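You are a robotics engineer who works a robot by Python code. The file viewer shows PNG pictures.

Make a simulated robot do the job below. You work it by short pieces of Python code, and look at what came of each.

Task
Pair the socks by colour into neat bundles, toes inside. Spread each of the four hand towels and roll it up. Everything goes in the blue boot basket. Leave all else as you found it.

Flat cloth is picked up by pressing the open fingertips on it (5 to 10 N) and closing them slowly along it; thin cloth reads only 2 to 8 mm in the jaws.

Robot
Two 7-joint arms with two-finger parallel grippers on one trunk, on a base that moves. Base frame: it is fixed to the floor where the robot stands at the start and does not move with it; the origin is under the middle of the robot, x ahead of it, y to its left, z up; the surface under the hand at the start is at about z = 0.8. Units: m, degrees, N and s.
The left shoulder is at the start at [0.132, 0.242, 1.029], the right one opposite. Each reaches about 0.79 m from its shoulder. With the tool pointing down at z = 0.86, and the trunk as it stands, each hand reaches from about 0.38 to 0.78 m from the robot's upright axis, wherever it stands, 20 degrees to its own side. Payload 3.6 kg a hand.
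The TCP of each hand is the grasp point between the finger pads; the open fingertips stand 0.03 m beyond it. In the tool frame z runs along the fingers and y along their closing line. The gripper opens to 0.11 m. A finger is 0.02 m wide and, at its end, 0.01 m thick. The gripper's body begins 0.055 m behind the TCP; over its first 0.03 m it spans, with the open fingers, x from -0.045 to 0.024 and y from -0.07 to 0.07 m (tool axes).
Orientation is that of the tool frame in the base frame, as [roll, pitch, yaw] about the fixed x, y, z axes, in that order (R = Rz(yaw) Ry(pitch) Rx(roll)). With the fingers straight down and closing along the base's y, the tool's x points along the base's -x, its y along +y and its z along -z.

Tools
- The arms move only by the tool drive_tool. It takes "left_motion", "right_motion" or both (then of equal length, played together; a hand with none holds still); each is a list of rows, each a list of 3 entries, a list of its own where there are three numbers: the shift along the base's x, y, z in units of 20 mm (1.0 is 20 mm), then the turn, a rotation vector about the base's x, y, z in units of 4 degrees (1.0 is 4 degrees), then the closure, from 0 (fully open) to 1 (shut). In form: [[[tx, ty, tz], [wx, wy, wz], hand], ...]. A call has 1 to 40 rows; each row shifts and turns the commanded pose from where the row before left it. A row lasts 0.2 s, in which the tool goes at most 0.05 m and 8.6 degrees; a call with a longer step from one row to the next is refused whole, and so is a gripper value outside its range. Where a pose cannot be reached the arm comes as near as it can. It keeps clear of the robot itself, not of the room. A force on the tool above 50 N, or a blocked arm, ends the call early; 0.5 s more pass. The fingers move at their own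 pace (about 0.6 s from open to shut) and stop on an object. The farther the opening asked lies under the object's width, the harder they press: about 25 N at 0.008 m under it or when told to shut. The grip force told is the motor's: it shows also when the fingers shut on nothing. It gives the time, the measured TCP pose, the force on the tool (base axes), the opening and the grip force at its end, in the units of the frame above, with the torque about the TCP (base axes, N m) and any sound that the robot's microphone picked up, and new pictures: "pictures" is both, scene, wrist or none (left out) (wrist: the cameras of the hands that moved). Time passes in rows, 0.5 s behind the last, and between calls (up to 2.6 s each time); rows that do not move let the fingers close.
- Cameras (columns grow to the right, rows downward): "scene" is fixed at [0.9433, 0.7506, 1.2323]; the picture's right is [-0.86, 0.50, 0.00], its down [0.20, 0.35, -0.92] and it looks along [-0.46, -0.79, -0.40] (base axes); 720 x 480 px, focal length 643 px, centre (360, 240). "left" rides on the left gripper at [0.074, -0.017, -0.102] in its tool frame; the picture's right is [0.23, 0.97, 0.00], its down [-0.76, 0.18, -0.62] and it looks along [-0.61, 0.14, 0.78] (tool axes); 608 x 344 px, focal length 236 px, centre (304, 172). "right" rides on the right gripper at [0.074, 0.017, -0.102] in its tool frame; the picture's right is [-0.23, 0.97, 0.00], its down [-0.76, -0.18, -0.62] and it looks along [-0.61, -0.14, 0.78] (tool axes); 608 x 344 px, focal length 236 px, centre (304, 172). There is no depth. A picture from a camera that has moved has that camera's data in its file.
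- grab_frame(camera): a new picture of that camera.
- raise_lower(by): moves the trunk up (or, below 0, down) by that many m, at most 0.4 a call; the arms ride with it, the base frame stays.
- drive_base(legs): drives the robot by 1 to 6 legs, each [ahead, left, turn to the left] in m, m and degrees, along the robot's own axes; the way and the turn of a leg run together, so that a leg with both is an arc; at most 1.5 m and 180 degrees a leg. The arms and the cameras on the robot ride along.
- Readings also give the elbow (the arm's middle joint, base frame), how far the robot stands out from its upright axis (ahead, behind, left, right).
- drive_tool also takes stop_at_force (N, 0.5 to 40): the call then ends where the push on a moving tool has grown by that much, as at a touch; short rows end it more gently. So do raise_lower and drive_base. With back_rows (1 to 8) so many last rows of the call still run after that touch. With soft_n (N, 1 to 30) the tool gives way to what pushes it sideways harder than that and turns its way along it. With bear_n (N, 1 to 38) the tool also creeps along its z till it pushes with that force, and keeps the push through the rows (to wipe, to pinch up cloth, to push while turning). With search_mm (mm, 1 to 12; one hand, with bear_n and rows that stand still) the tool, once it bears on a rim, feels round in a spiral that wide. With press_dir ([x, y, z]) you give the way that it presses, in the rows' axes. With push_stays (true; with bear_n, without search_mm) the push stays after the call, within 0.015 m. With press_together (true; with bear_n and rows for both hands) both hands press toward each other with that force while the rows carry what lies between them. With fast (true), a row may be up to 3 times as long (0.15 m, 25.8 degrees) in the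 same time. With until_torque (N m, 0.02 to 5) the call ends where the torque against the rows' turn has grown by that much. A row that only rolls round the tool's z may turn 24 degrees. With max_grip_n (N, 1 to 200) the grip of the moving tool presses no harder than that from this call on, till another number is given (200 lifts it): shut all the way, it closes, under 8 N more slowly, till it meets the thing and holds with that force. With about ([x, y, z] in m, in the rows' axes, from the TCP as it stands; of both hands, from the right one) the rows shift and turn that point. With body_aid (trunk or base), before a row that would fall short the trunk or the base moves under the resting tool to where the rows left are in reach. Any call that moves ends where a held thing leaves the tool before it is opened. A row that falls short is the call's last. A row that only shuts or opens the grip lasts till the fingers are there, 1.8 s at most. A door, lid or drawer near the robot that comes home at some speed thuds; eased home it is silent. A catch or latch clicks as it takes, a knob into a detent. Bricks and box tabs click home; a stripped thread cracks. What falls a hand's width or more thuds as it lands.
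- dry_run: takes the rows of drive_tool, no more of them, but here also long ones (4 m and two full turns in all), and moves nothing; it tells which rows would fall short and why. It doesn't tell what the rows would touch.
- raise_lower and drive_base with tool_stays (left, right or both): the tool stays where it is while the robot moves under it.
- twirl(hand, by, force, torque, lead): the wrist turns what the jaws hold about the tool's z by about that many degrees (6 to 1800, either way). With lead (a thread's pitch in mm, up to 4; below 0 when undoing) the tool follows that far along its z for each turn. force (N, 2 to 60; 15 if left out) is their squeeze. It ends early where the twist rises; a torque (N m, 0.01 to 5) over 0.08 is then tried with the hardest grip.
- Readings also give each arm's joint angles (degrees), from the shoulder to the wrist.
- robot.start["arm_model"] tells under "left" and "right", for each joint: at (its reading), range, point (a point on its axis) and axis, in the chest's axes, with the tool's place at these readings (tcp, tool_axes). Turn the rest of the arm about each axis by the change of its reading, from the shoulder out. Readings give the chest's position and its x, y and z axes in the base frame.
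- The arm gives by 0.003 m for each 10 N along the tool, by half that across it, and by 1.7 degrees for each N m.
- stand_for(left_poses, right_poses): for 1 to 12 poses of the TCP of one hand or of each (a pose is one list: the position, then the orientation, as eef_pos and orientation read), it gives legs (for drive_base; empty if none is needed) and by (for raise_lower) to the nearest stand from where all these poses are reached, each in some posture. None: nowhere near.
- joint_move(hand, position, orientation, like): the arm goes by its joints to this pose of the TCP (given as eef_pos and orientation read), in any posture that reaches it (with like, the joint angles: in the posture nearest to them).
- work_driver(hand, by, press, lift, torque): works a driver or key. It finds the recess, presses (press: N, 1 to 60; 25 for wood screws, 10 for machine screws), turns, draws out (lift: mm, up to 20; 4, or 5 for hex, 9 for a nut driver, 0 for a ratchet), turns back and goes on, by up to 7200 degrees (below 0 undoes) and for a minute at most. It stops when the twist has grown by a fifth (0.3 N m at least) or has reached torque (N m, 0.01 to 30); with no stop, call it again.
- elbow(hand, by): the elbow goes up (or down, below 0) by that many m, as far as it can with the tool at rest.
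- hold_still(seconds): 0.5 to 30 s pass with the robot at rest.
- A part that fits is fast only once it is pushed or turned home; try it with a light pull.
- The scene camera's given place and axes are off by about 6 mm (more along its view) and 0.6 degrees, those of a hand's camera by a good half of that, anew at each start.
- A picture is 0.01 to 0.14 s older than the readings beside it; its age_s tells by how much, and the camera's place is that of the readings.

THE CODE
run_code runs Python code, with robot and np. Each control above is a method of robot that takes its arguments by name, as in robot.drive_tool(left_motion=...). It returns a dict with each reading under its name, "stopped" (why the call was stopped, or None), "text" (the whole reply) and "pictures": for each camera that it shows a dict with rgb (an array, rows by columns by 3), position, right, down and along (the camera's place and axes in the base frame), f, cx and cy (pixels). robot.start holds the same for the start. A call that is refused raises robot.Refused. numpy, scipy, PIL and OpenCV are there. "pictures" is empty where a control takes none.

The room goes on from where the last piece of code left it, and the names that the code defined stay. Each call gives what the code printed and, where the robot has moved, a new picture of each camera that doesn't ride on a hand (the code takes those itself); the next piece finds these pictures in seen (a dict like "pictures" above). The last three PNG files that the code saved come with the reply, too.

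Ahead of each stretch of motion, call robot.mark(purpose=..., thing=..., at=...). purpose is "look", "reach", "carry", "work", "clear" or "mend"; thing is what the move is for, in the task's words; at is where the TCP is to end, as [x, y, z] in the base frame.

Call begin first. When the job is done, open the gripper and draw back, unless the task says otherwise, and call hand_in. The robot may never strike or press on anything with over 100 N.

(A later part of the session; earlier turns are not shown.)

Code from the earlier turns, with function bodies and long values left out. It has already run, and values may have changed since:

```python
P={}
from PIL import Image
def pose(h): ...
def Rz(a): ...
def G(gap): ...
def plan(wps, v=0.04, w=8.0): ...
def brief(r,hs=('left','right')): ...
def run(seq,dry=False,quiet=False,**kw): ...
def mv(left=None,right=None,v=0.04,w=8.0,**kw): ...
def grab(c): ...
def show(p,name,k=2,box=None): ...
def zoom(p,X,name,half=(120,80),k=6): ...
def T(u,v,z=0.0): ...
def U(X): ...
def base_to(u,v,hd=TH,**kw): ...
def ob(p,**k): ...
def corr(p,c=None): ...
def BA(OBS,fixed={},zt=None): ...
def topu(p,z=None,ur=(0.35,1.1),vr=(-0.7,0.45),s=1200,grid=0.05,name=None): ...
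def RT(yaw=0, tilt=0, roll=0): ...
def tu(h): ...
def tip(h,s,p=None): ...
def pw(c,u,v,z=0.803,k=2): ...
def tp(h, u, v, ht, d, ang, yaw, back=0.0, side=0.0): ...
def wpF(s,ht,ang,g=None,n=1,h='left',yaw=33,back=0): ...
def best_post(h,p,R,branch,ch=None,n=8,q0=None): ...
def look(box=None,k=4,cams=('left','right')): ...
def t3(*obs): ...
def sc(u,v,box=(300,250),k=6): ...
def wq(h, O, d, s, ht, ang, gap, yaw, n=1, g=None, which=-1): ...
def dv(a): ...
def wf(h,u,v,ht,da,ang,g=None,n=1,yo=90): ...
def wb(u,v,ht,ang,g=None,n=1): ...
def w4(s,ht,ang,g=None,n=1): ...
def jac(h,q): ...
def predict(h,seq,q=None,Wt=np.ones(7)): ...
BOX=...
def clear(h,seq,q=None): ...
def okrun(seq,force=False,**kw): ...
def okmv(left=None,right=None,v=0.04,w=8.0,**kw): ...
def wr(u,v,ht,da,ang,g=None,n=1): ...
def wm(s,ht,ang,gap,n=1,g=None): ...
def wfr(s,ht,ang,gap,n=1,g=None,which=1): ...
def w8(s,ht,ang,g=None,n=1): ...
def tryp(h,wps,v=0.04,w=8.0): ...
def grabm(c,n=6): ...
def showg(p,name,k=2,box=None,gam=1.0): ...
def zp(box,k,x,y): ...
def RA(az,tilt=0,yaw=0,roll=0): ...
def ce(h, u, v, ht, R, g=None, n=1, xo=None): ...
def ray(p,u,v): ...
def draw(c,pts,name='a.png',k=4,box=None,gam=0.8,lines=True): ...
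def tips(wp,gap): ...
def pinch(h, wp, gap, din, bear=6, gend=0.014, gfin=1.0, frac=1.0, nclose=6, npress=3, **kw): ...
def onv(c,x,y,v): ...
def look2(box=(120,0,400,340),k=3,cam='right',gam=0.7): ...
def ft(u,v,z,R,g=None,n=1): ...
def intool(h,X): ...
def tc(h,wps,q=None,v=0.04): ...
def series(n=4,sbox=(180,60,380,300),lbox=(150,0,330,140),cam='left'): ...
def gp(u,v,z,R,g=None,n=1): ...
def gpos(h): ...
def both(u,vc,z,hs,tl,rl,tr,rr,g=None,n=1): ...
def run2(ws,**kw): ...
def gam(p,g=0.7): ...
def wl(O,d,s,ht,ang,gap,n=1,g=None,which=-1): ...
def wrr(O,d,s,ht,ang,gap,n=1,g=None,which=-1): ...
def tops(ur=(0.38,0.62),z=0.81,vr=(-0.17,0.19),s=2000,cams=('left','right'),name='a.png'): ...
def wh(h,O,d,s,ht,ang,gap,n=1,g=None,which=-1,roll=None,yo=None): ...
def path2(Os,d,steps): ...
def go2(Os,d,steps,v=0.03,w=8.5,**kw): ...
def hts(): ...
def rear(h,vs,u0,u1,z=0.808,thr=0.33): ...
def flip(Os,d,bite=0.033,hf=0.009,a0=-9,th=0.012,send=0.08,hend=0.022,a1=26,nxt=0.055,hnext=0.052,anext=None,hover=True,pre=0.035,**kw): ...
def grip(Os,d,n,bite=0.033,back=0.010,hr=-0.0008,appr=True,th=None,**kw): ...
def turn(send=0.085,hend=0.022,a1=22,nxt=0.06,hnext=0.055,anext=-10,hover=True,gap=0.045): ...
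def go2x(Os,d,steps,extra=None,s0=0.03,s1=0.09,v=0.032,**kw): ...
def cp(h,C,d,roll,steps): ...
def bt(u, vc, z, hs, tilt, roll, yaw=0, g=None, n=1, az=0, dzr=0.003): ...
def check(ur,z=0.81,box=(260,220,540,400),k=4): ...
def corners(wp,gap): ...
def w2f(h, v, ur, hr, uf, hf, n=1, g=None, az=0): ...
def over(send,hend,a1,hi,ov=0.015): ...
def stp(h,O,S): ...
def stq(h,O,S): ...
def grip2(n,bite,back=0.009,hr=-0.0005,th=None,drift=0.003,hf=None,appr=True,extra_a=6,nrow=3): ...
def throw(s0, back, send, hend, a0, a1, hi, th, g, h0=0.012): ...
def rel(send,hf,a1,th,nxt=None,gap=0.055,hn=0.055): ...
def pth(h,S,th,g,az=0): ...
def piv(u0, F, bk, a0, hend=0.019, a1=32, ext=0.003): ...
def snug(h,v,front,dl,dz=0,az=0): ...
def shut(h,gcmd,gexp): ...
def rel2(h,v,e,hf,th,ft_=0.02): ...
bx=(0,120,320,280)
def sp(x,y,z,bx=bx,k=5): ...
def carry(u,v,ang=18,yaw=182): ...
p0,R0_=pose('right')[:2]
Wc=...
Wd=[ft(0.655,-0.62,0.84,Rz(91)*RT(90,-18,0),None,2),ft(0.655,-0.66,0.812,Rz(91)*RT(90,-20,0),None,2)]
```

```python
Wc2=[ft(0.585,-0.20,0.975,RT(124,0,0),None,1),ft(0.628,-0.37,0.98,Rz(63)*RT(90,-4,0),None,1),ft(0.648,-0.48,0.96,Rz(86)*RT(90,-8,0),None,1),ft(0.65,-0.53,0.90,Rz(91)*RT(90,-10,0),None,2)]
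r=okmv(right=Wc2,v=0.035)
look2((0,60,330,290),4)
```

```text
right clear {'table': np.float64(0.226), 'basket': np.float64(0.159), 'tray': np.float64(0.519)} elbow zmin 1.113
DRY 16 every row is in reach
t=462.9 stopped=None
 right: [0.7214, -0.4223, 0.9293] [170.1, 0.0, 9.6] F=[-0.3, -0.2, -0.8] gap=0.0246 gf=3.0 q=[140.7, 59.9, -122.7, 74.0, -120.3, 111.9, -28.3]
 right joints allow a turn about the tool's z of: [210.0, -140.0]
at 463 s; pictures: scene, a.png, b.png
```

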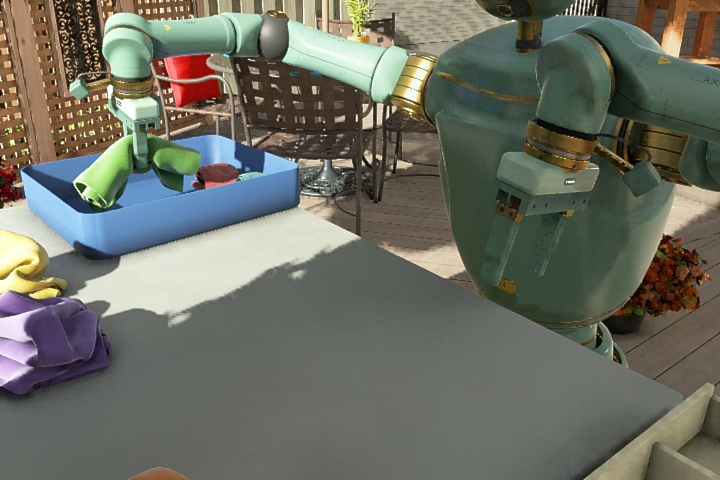

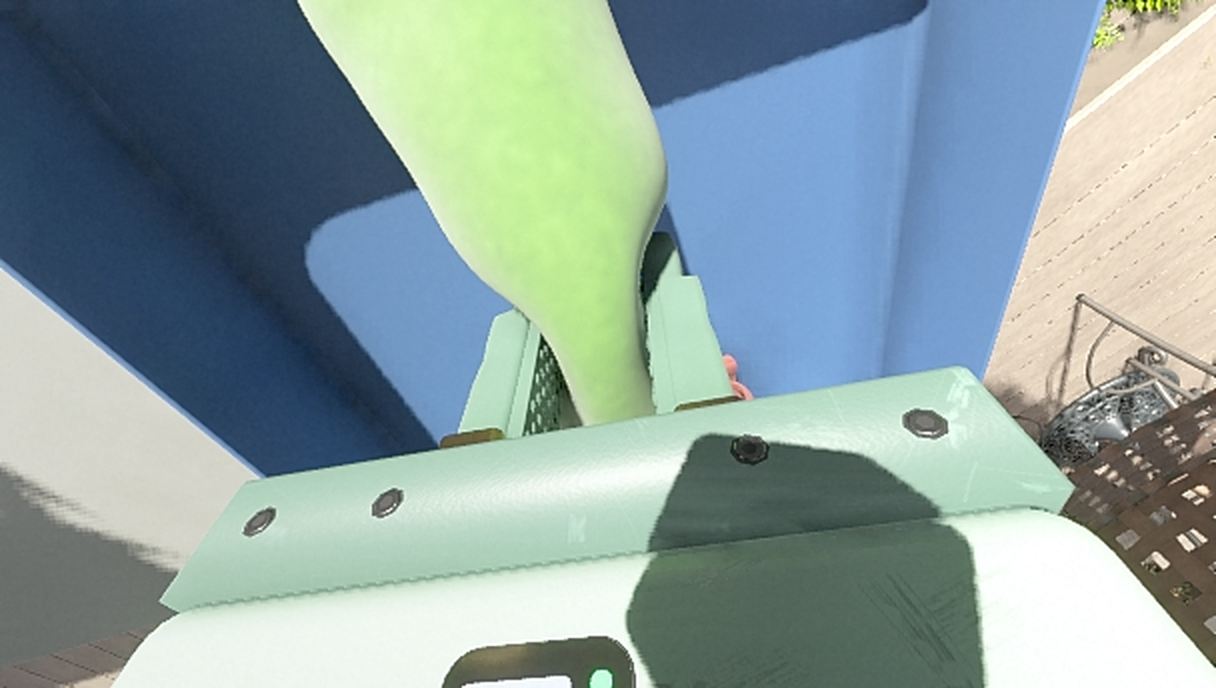

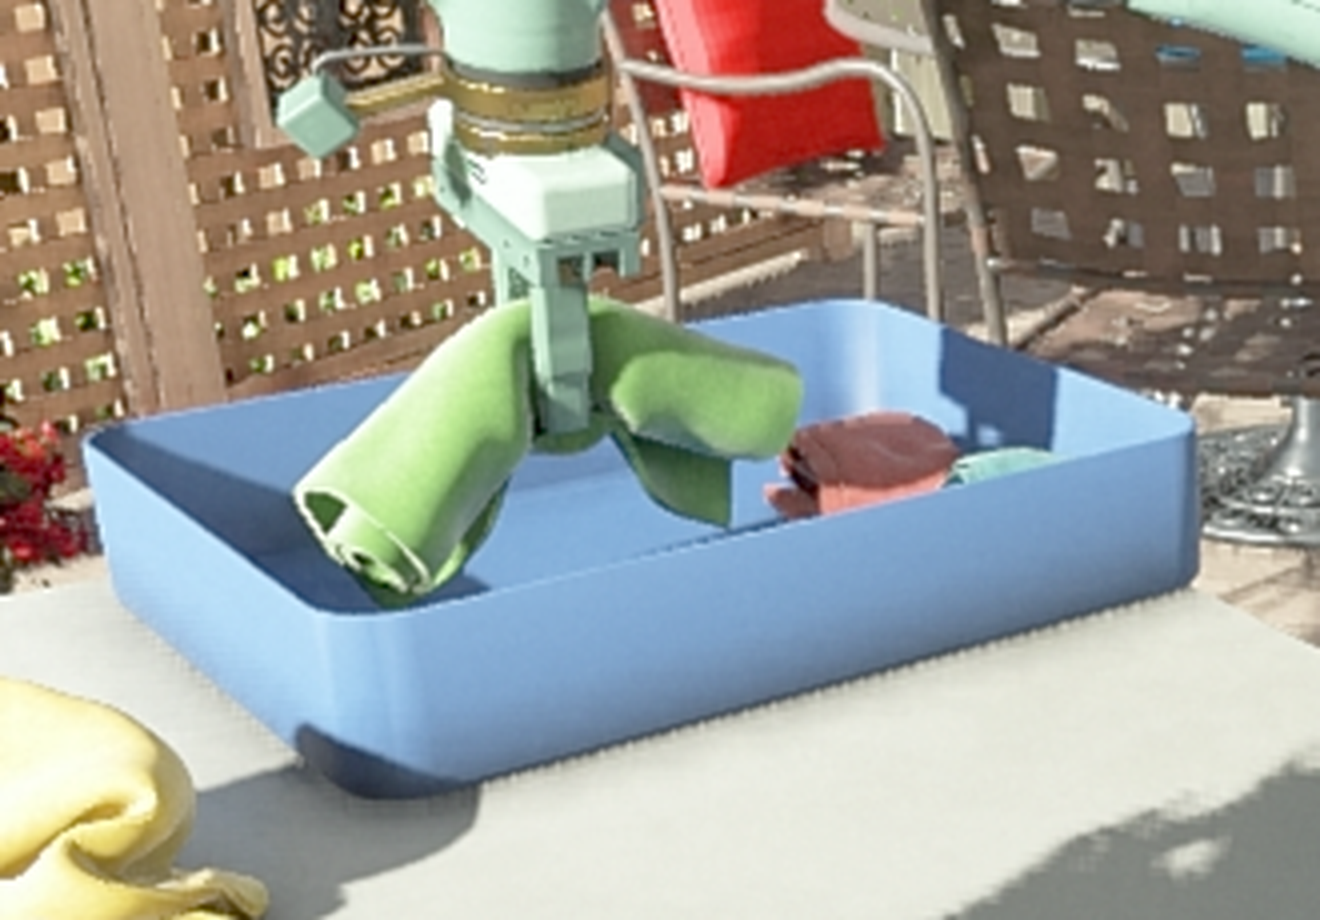

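```python
Wd=[ft(0.660,-0.612,0.878,Rz(91)*RT(90,-16,0),None,2),ft(0.653,-0.645,0.845,Rz(91)*RT(90,-19,0),None,2),ft(0.643,-0.664,0.821,Rz(91)*RT(90,-20,0),None,3)]
r=okmv(right=Wd,v=0.03)
look2((0,60,330,290),4)
```

```text
right clear {'table': np.float64(0.168), 'basket': np.float64(0.093), 'tray': np.float64(0.634)} elbow zmin 1.065
DRY 8 every row is in reach
t=465.7 stopped=stopped in row 8 (right hand): the held thing left the tool; the commanded pose is now the measured one
 right: [0.7335, -0.5502, 0.8492] [160.0, 0.1, 9.6] F=[-0.5, -0.1, -0.2] gap=0.0248 gf=2.4 q=[127.5, 62.7, -122.9, 58.5, -122.6, 94.0, -33.9]
 right joints allow a turn about the tool's z of: [210.0, -140.0] | stopped in row 8 (right hand): the held thing left the tool; the commanded pose is now the measured one
at 466 s; pictures: scene, a.png, b.png
```

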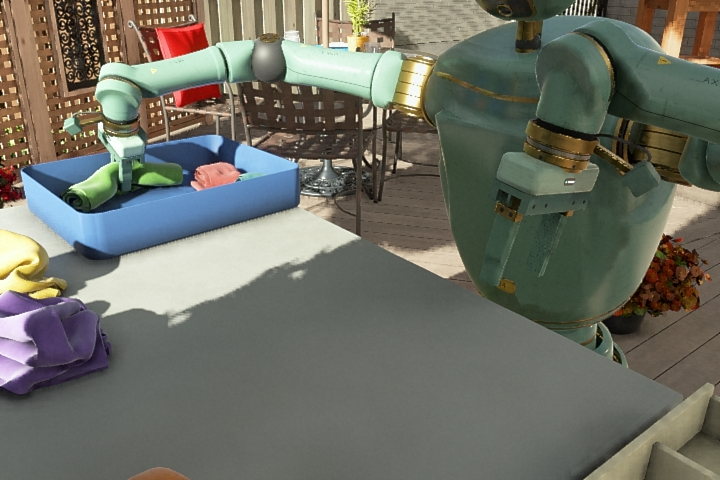

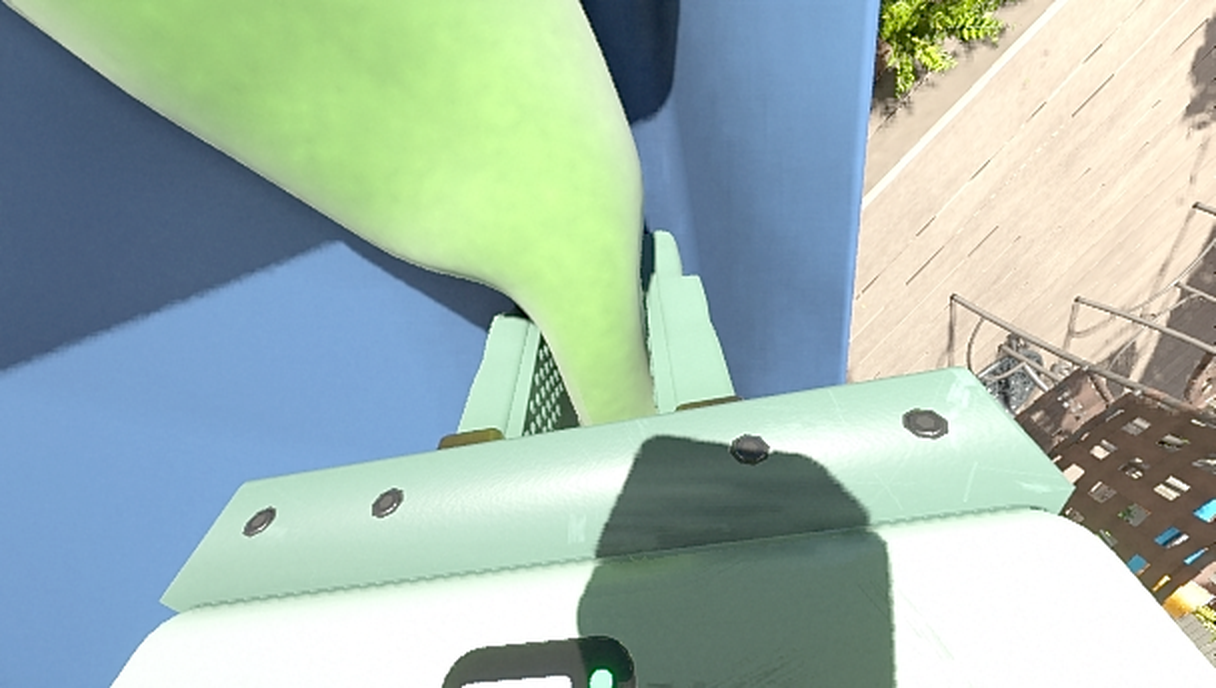

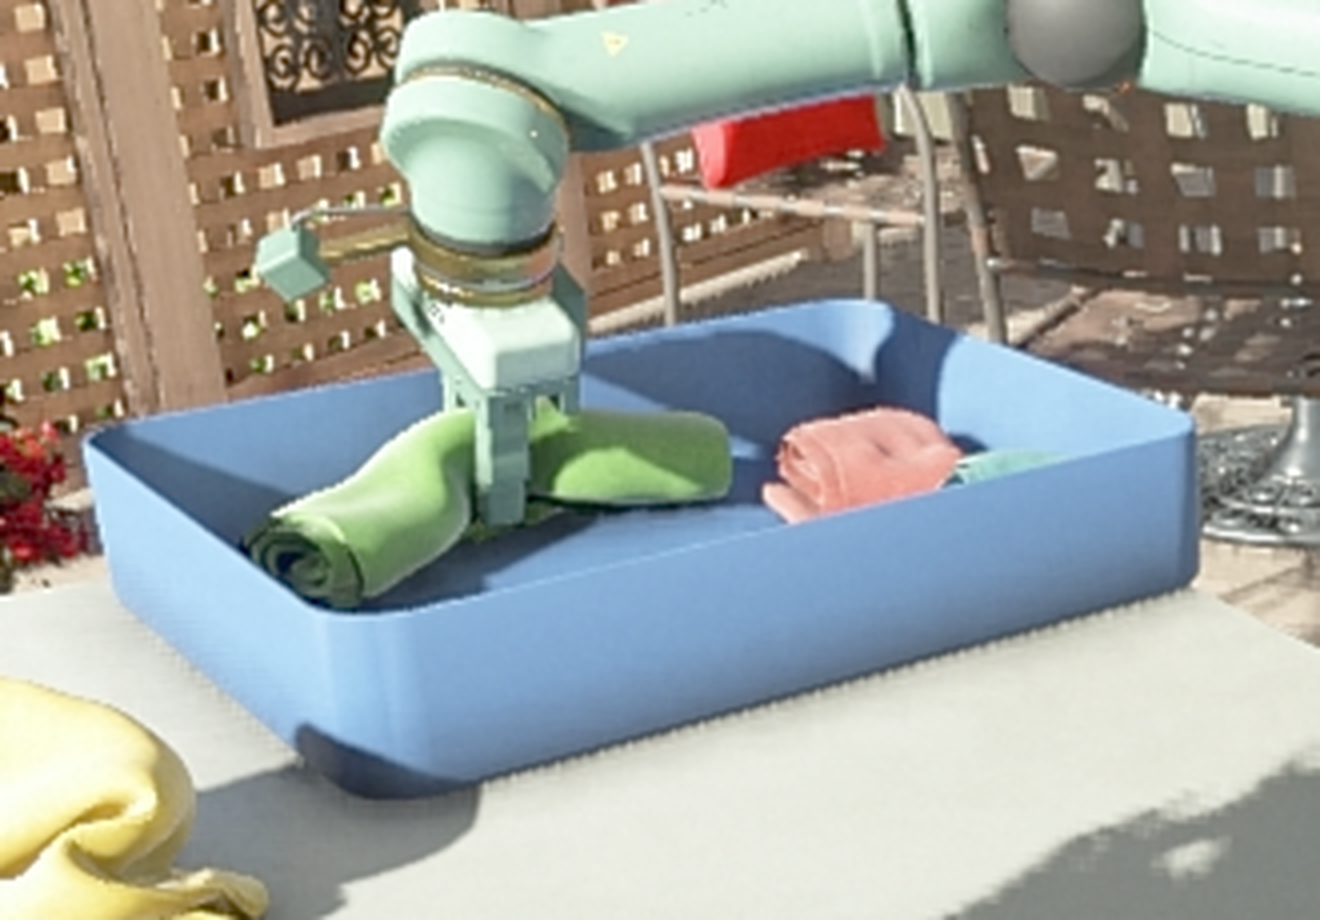

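```python
b4=(0,60,330,290)
print(sp(305,562,0.824,b4,4),sp(725,455,0.826,b4,4),sp(725,455,0.835,b4,4)); hts()
Image.fromarray(topu(gam(P['right'],0.9),0.825,(0.5,0.85),(-0.76,-0.5),2500,0.025)).save('a.png')
```

```text
[ 0.745 -0.603  0.824] [ 0.524 -0.63   0.826] [ 0.535 -0.603  0.835]
left rear [0.5058 0.2243 0.1222] front [0.5748 0.2262 0.1343]
right rear [ 0.6429 -0.6523  0.0128] front [ 0.6433 -0.6756  0.0213]
at 466 s; pictures: a.png
```

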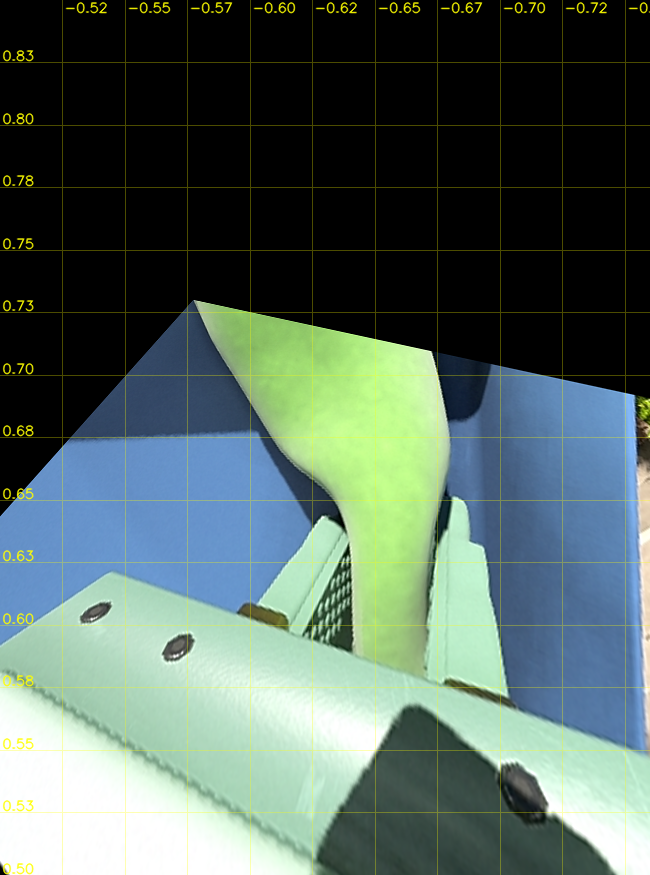

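```python
Rb=Rz(91)*RT(90,-20,0)
Wr=[ft(0.643,-0.660,0.824,Rb,G(0.055),3),ft(0.642,-0.645,0.86,Rb,G(0.06),1),ft(0.64,-0.61,0.915,Rz(91)*RT(90,-16,0),None,2)]
robot.mark(purpose='clear',thing='green hand towel',at=list(Wr[-1][0]))
r=okmv(right=Wr,v=0.035)
look2((0,60,330,290),4)
Image.fromarray(topu(gam(P['right'],0.9),0.825,(0.5,0.85),(-0.76,-0.5),2500,0.025)).save('c.png')
```

```text
right clear {'table': np.float64(0.169), 'basket': np.float64(0.094), 'tray': np.float64(0.634)} elbow zmin 1.065
DRY 7 every row is in reach
t=467.8 stopped=None
 right: [0.7229, -0.4995, 0.9438] [164.1, -0.1, 9.6] F=[-0.3, 0.1, -0.7] gap=0.0609 gf=0.0 q=[142.4, 61.6, -124.9, 65.4, -126.6, 111.9, -39.1]
 right joints allow a turn about the tool's z of: [220.0, -130.0]
at 468 s; pictures: scene, a.png, b.png, c.png
```

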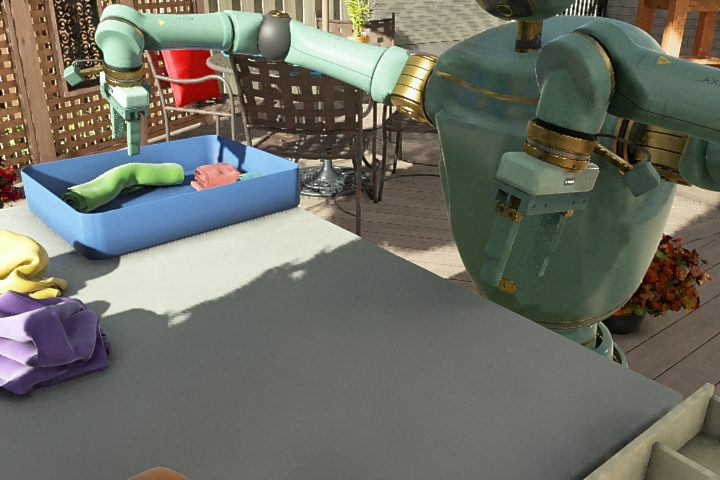

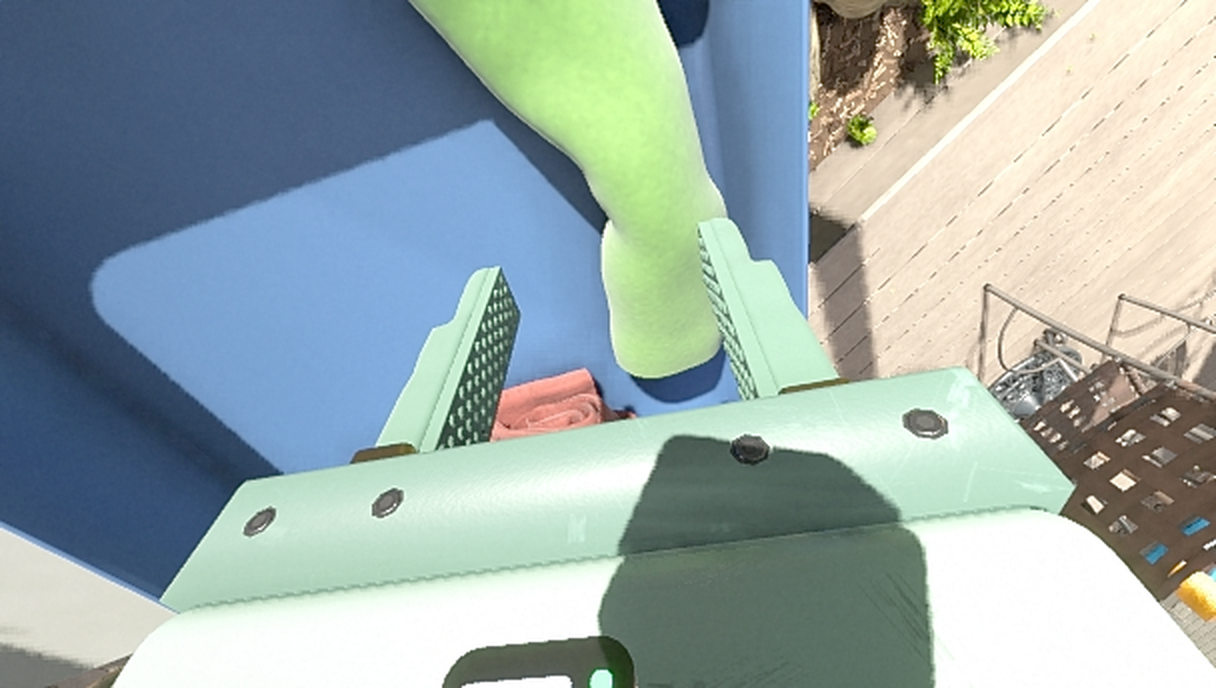

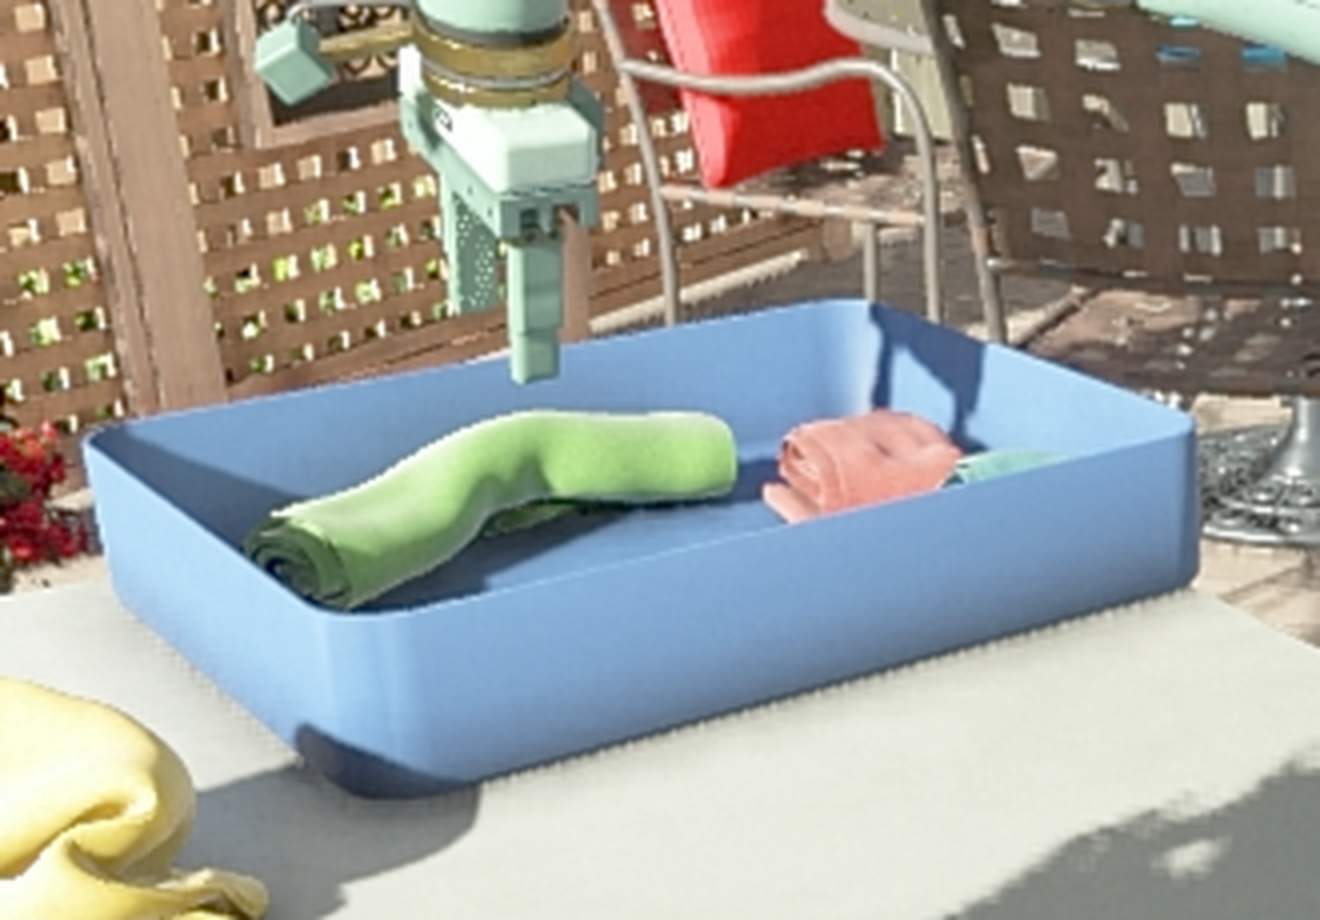

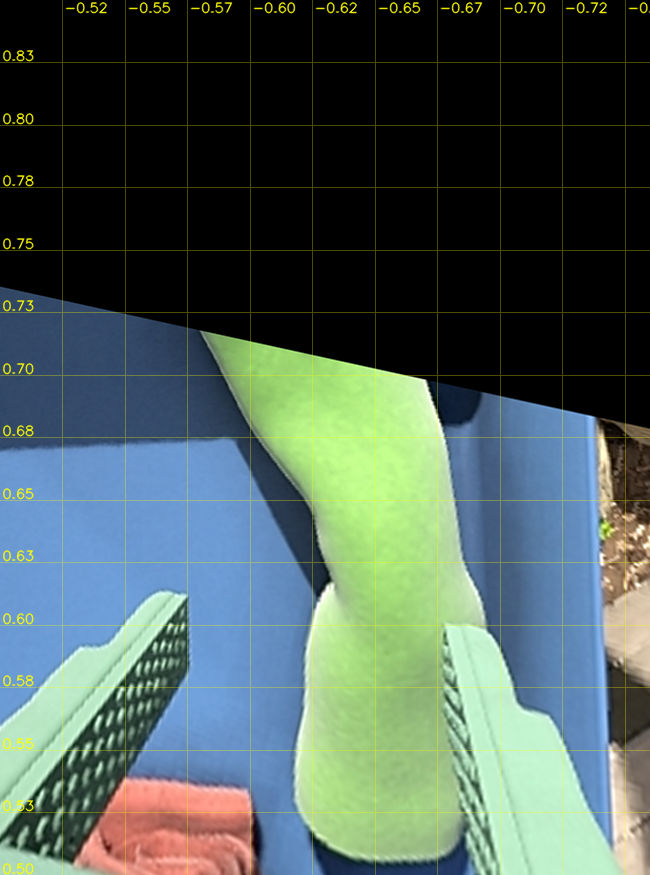

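```python
Rp=RT(181,16,-20)
Wp=[ft(0.69,-0.565,0.895,RT(181,8,-18),G(0.02),2),ft(0.715,-0.556,0.845,Rp,G(0.004),1),ft(0.718,-0.560,0.819,Rp,None,1),ft(0.718,-0.595,0.819,RT(181,17,-22),None,2),ft(0.718,-0.624,0.819,RT(181,18,-24),None,2),ft(0.712,-0.608,0.835,RT(181,17,-22),None,1),ft(0.69,-0.57,0.92,RT(181,12,-18),None,2)]
tc('right',Wp)
robot.mark(purpose='work',thing='green hand towel',at=list(Wp[4][0]))
r=okmv(right=Wp,v=0.035)
look2((0,60,330,290),4)
Image.fromarray(topu(gam(P['right'],0.9),0.825,(0.48,0.85),(-0.76,-0.5),2500,0.025)).save('c.png')
```

```text
{'table': 0.15, 'basket': 0.075, 'tray': 0.634} ez 1.052 q [ 138.   62. -117.   73. -127.  101.  -26.] err 0.0
right clear {'table': np.float64(0.15), 'basket': np.float64(0.075), 'tray': np.float64(0.634)} elbow zmin 1.052
DRY 13 every row is in reach
t=470.9 stopped=None
 right: [0.7595, -0.4523, 0.9477] [161.1, -11.1, 13.7] F=[-0.2, -0.5, 0.1] gap=0.0032 gf=0.2 q=[139.3, 61.7, -118.4, 73.7, -127.1, 100.7, -25.4]
 right joints allow a turn about the tool's z of: [210.0, -150.0]
at 471 s; pictures: scene, a.png, b.png, c.png
```

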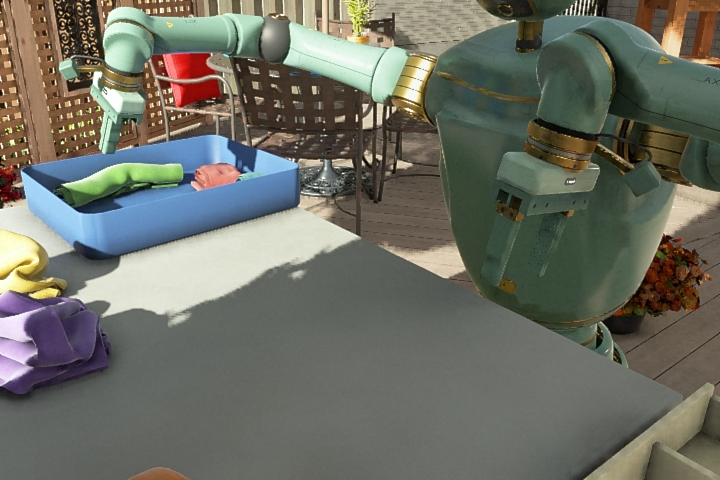

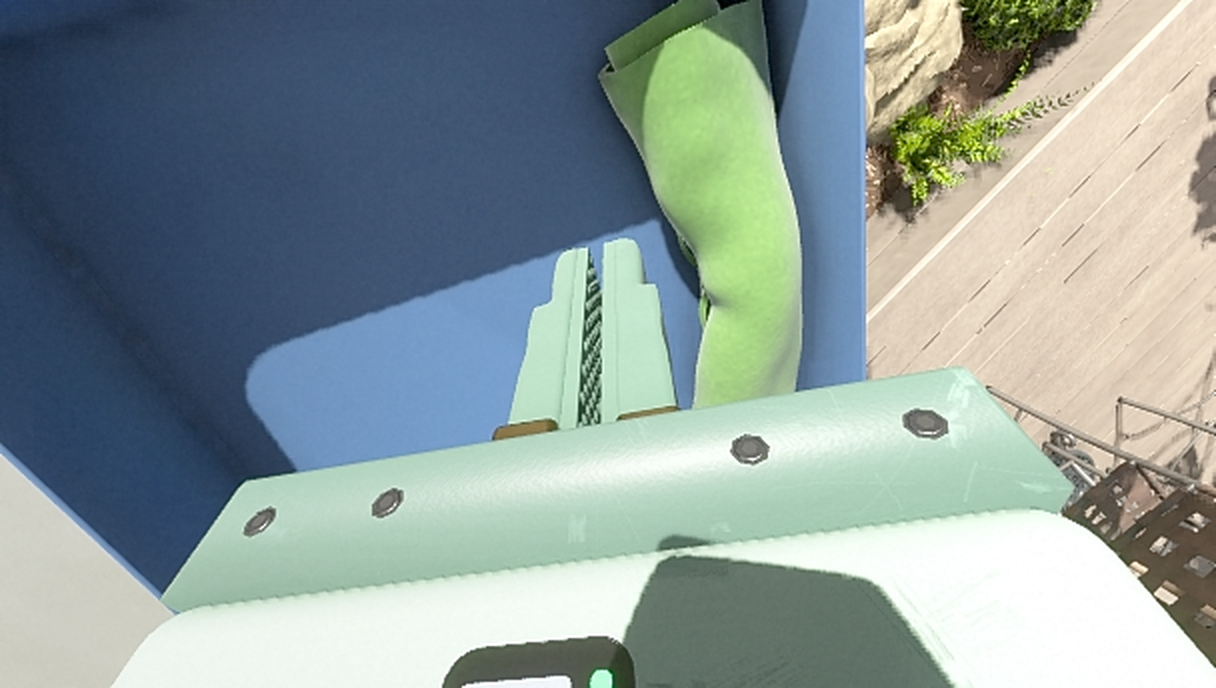

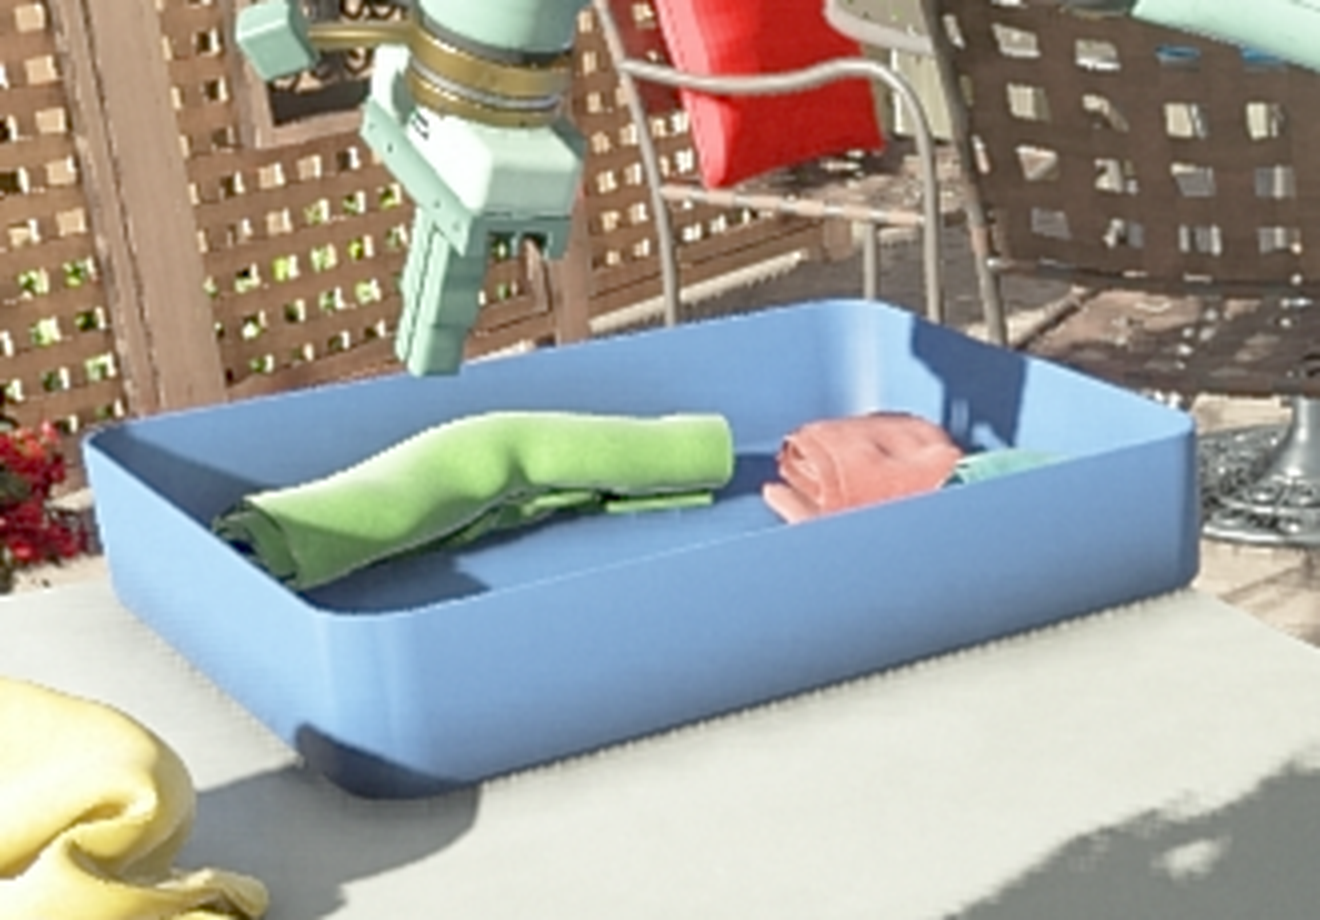

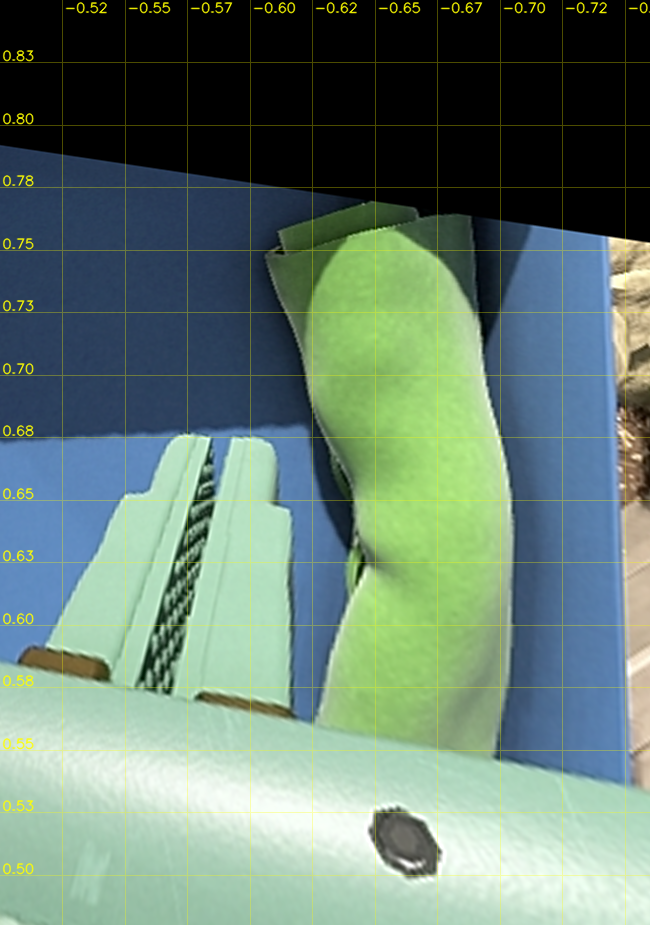

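```python
Wa=[ft(0.74,-0.40,0.975,RA(-15,32,195),G(0.04),1),ft(0.82,-0.19,0.96,RA(6,42,180),G(0.075),1)]
q=tc('right',Wa)
Wb=[ft(0.905,-0.16,0.85,RA(7,44,180),None,1),ft(0.86,-0.15,1.0,RA(9,55,180),None,1),ft(0.68,-0.08,1.23,RA(25,72,180),None,1)]
q=tc('right',Wb[:1],None) ; tc('right',Wa+Wb[:1]); tc('right',Wa+Wb)
# left: lowest corner, then up
for ro in (-58,-66):
    Wl=[ft(0.62,0.14,0.92,RT(0,0,-35),None,1),ft(0.66,0.03,0.90,RT(90,0,ro),None,1),ft(0.66,-0.08,0.88,RT(90,0,ro),None,1)]
    tc('left',Wl[:1]); tc('left',Wl)
    Wl+=[ft(0.66,0.02,1.05,RT(30,5,-62),None,1),ft(0.66,0.05,1.2,RT(-30,8,-58),None,1),ft(0.66,0.03,1.27,RT(-90,12,-55),None,1)]
    tc('left',Wl)
```

```text
{'table': 0.211, 'basket': 0.137, 'tray': 0.587} ez 1.099 q [ 125.   34.  -97.   85. -129.   76.   29.] err 0.0
{'table': 0.148, 'basket': 0.097, 'tray': 0.523} ez 1.027 q [ 109.   19.  -96.   57. -129.   58.   26.] err 0.0
{'table': 0.148, 'basket': 0.097, 'tray': 0.523} ez 1.027 q [ 109.   19.  -96.   57. -129.   58.   26.] err 0.0
{'table': 0.148, 'basket': 0.097, 'tray': 0.523} ez 1.027 q [ 145.   38.  -81.  107. -130.   75.   36.] err 0.0
{'table': 0.208, 'basket': 0.583, 'tray': 0.156} ez 1.08 q [125.  54. -98. 102. 147. -79.  67.] err 0.0
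{'table': 0.137, 'basket': 0.432, 'tray': 0.13} ez 1.06 q [ 117.   26. -107.   88.  158.  -38.  128.] err 0.0
{'table': 0.137, 'basket': 0.432, 'tray': 0.13} ez 1.06 q [ 136.   23.  -58.   60.  151. -104.    6.] err 0.0
{'table': 0.208, 'basket': 0.583, 'tray': 0.156} ez 1.08 q [125.  54. -98. 102. 147. -79.  67.] err 0.0
{'table': 0.11, 'basket': 0.44, 'tray': 0.092} ez 1.014 q [107.  29. -98.  89. 157. -37. 123.] err 0.0
{'table': 0.11, 'basket': 0.44, 'tray': 0.092} ez 1.014 q [ 134.   22.  -55.   60.  149. -107.    8.] err 0.0
at 471 s; pictures: none, as the robot has not moved
```

```python
robot.mark(purpose='reach',thing='purple hand towel',at=list(Wa[-1][0]))
r=okmv(right=Wa[:1],v=0.045)
PY=grabm('right',3); showg(PY,'c.png',2,None,0.9)
r=okmv(right=Wa[1:],v=0.045)
look2((0,200,200,420),5,gam=0.8)
showg(PY,'c.png',2,None,0.9)
```

```text
right clear {'table': np.float64(0.231), 'basket': np.float64(0.155), 'tray': np.float64(0.634)} elbow zmin 1.104
DRY 4 every row is in reach
t=472.2 stopped=None
 right: [0.7765, -0.2833, 1.0011] [171.1, -30.5, 10.9] F=[0.3, -0.7, 0.3] gap=0.0401 gf=0.0 q=[136.2, 57.2, -103.9, 91.2, -126.3, 93.0, 6.0]
 right joints allow a turn about the tool's z of: [190.0, -180.0]
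right clear {'table': np.float64(0.209), 'basket': np.float64(0.135), 'tray': np.float64(0.587)} elbow zmin 1.096
DRY 5 every row is in reach
t=473.8 stopped=None
 right: [0.8199, -0.0699, 0.9818] [-179.8, -42.2, 14.3] F=[0.3, -1.1, 0.1] gap=0.0752 gf=0.0 q=[124.6, 34.3, -96.4, 85.1, -129.8, 75.9, 29.3]
 right joints allow a turn about the tool's z of: [160.0, -210.0]
at 474 s; pictures: scene, a.png, b.png, c.png
```

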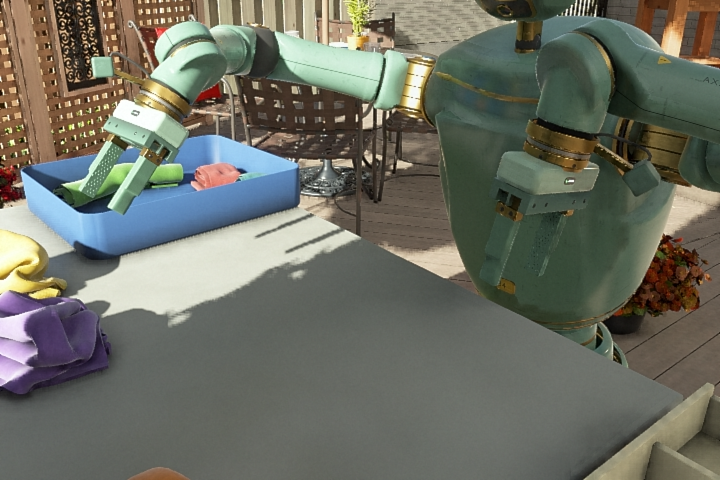

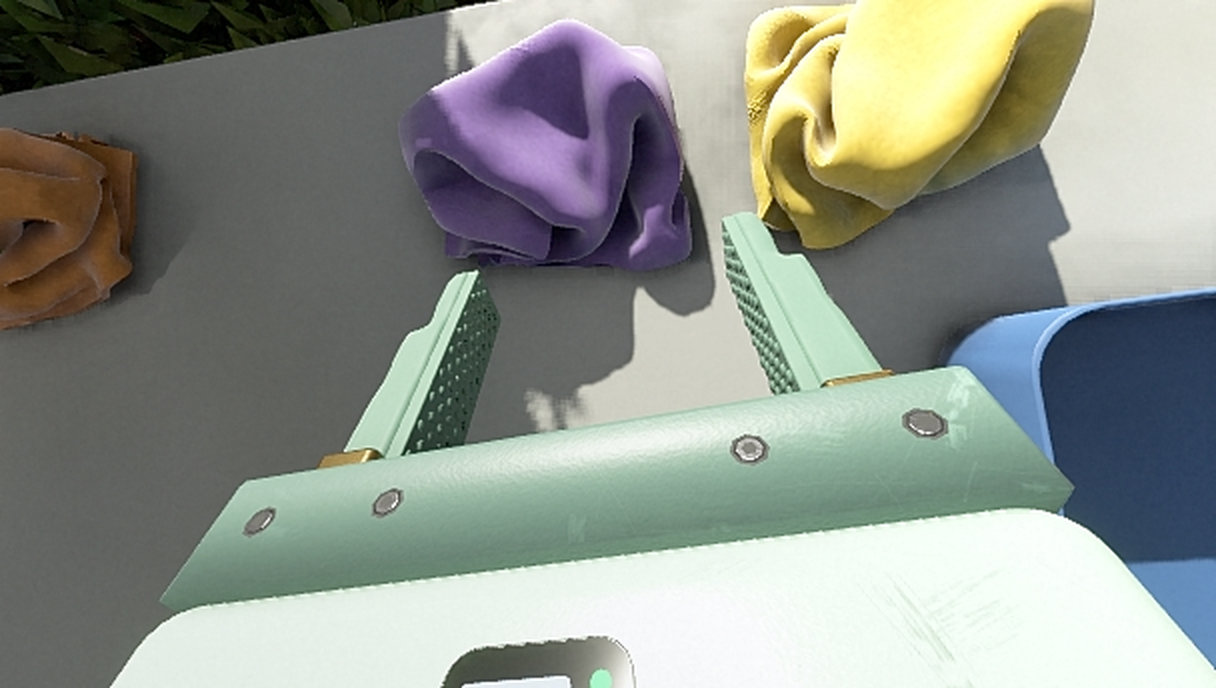

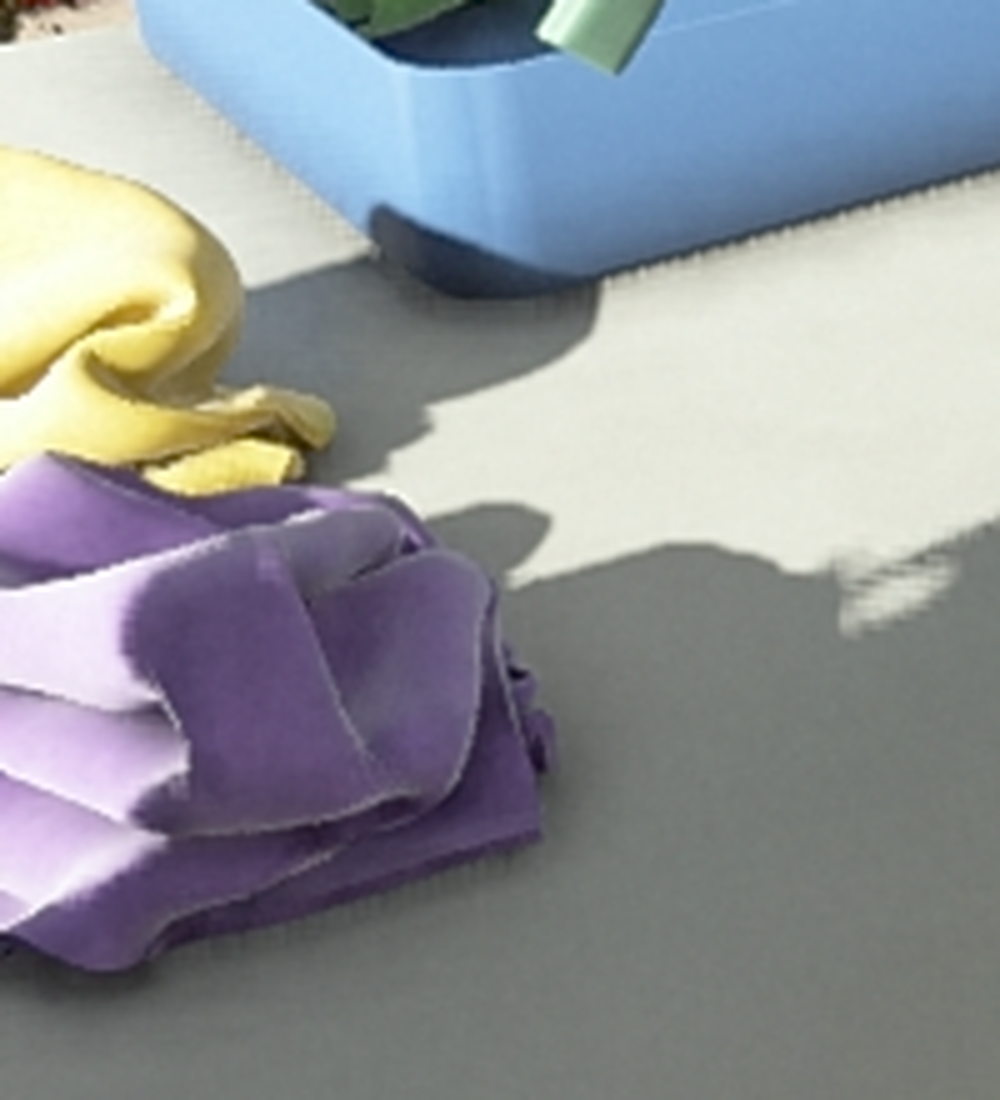

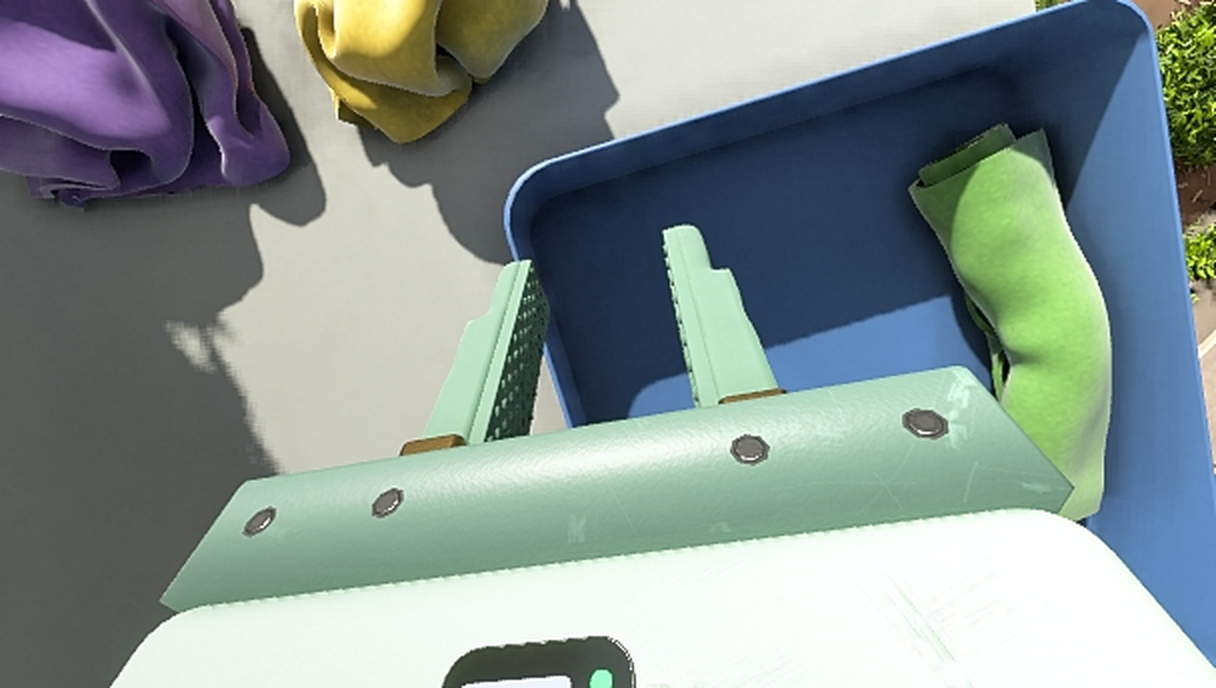

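```python
P['prev']=PY
print('wrist2',t3(('right',600/2,205/2),('prev',150/2,140/2)))
print('corner',t3(('right',447/2,260/2),('scene',108,367)))
for z in (0.85,0.87): print(z,pw('right',595,205,z),pw('right',602,140,z),pw('right',590,60,z),pw('right',640,140,z))
bx=(190,0,360,145); showg(P['right'],'a.png',7,bx,0.7)
Image.fromarray(topu(gam(P['right'],0.8),0.86,(0.8,1.05),(-0.3,-0.03),3000,0.025)).save('b.png')
```

```text
wrist2 (array([ 0.8805, -0.1712,  0.8415]), np.float64(0.0044))
corner (array([ 0.8767, -0.0593,  0.8043]), np.float64(0.0023))
0.85 [ 0.88236802 -0.17033161  0.85      ] [ 0.91825848 -0.1767724   0.85      ] [ 0.96501393 -0.17324995  0.85      ] [ 0.9151248 -0.1975902  0.85     ]
0.87 [ 0.87492133 -0.17357968  0.87      ] [ 0.90794376 -0.17950578  0.87      ] [ 0.95096293 -0.17626481  0.87      ] [ 0.90506049 -0.19866001  0.87      ]
at 474 s; pictures: a.png, b.png
```

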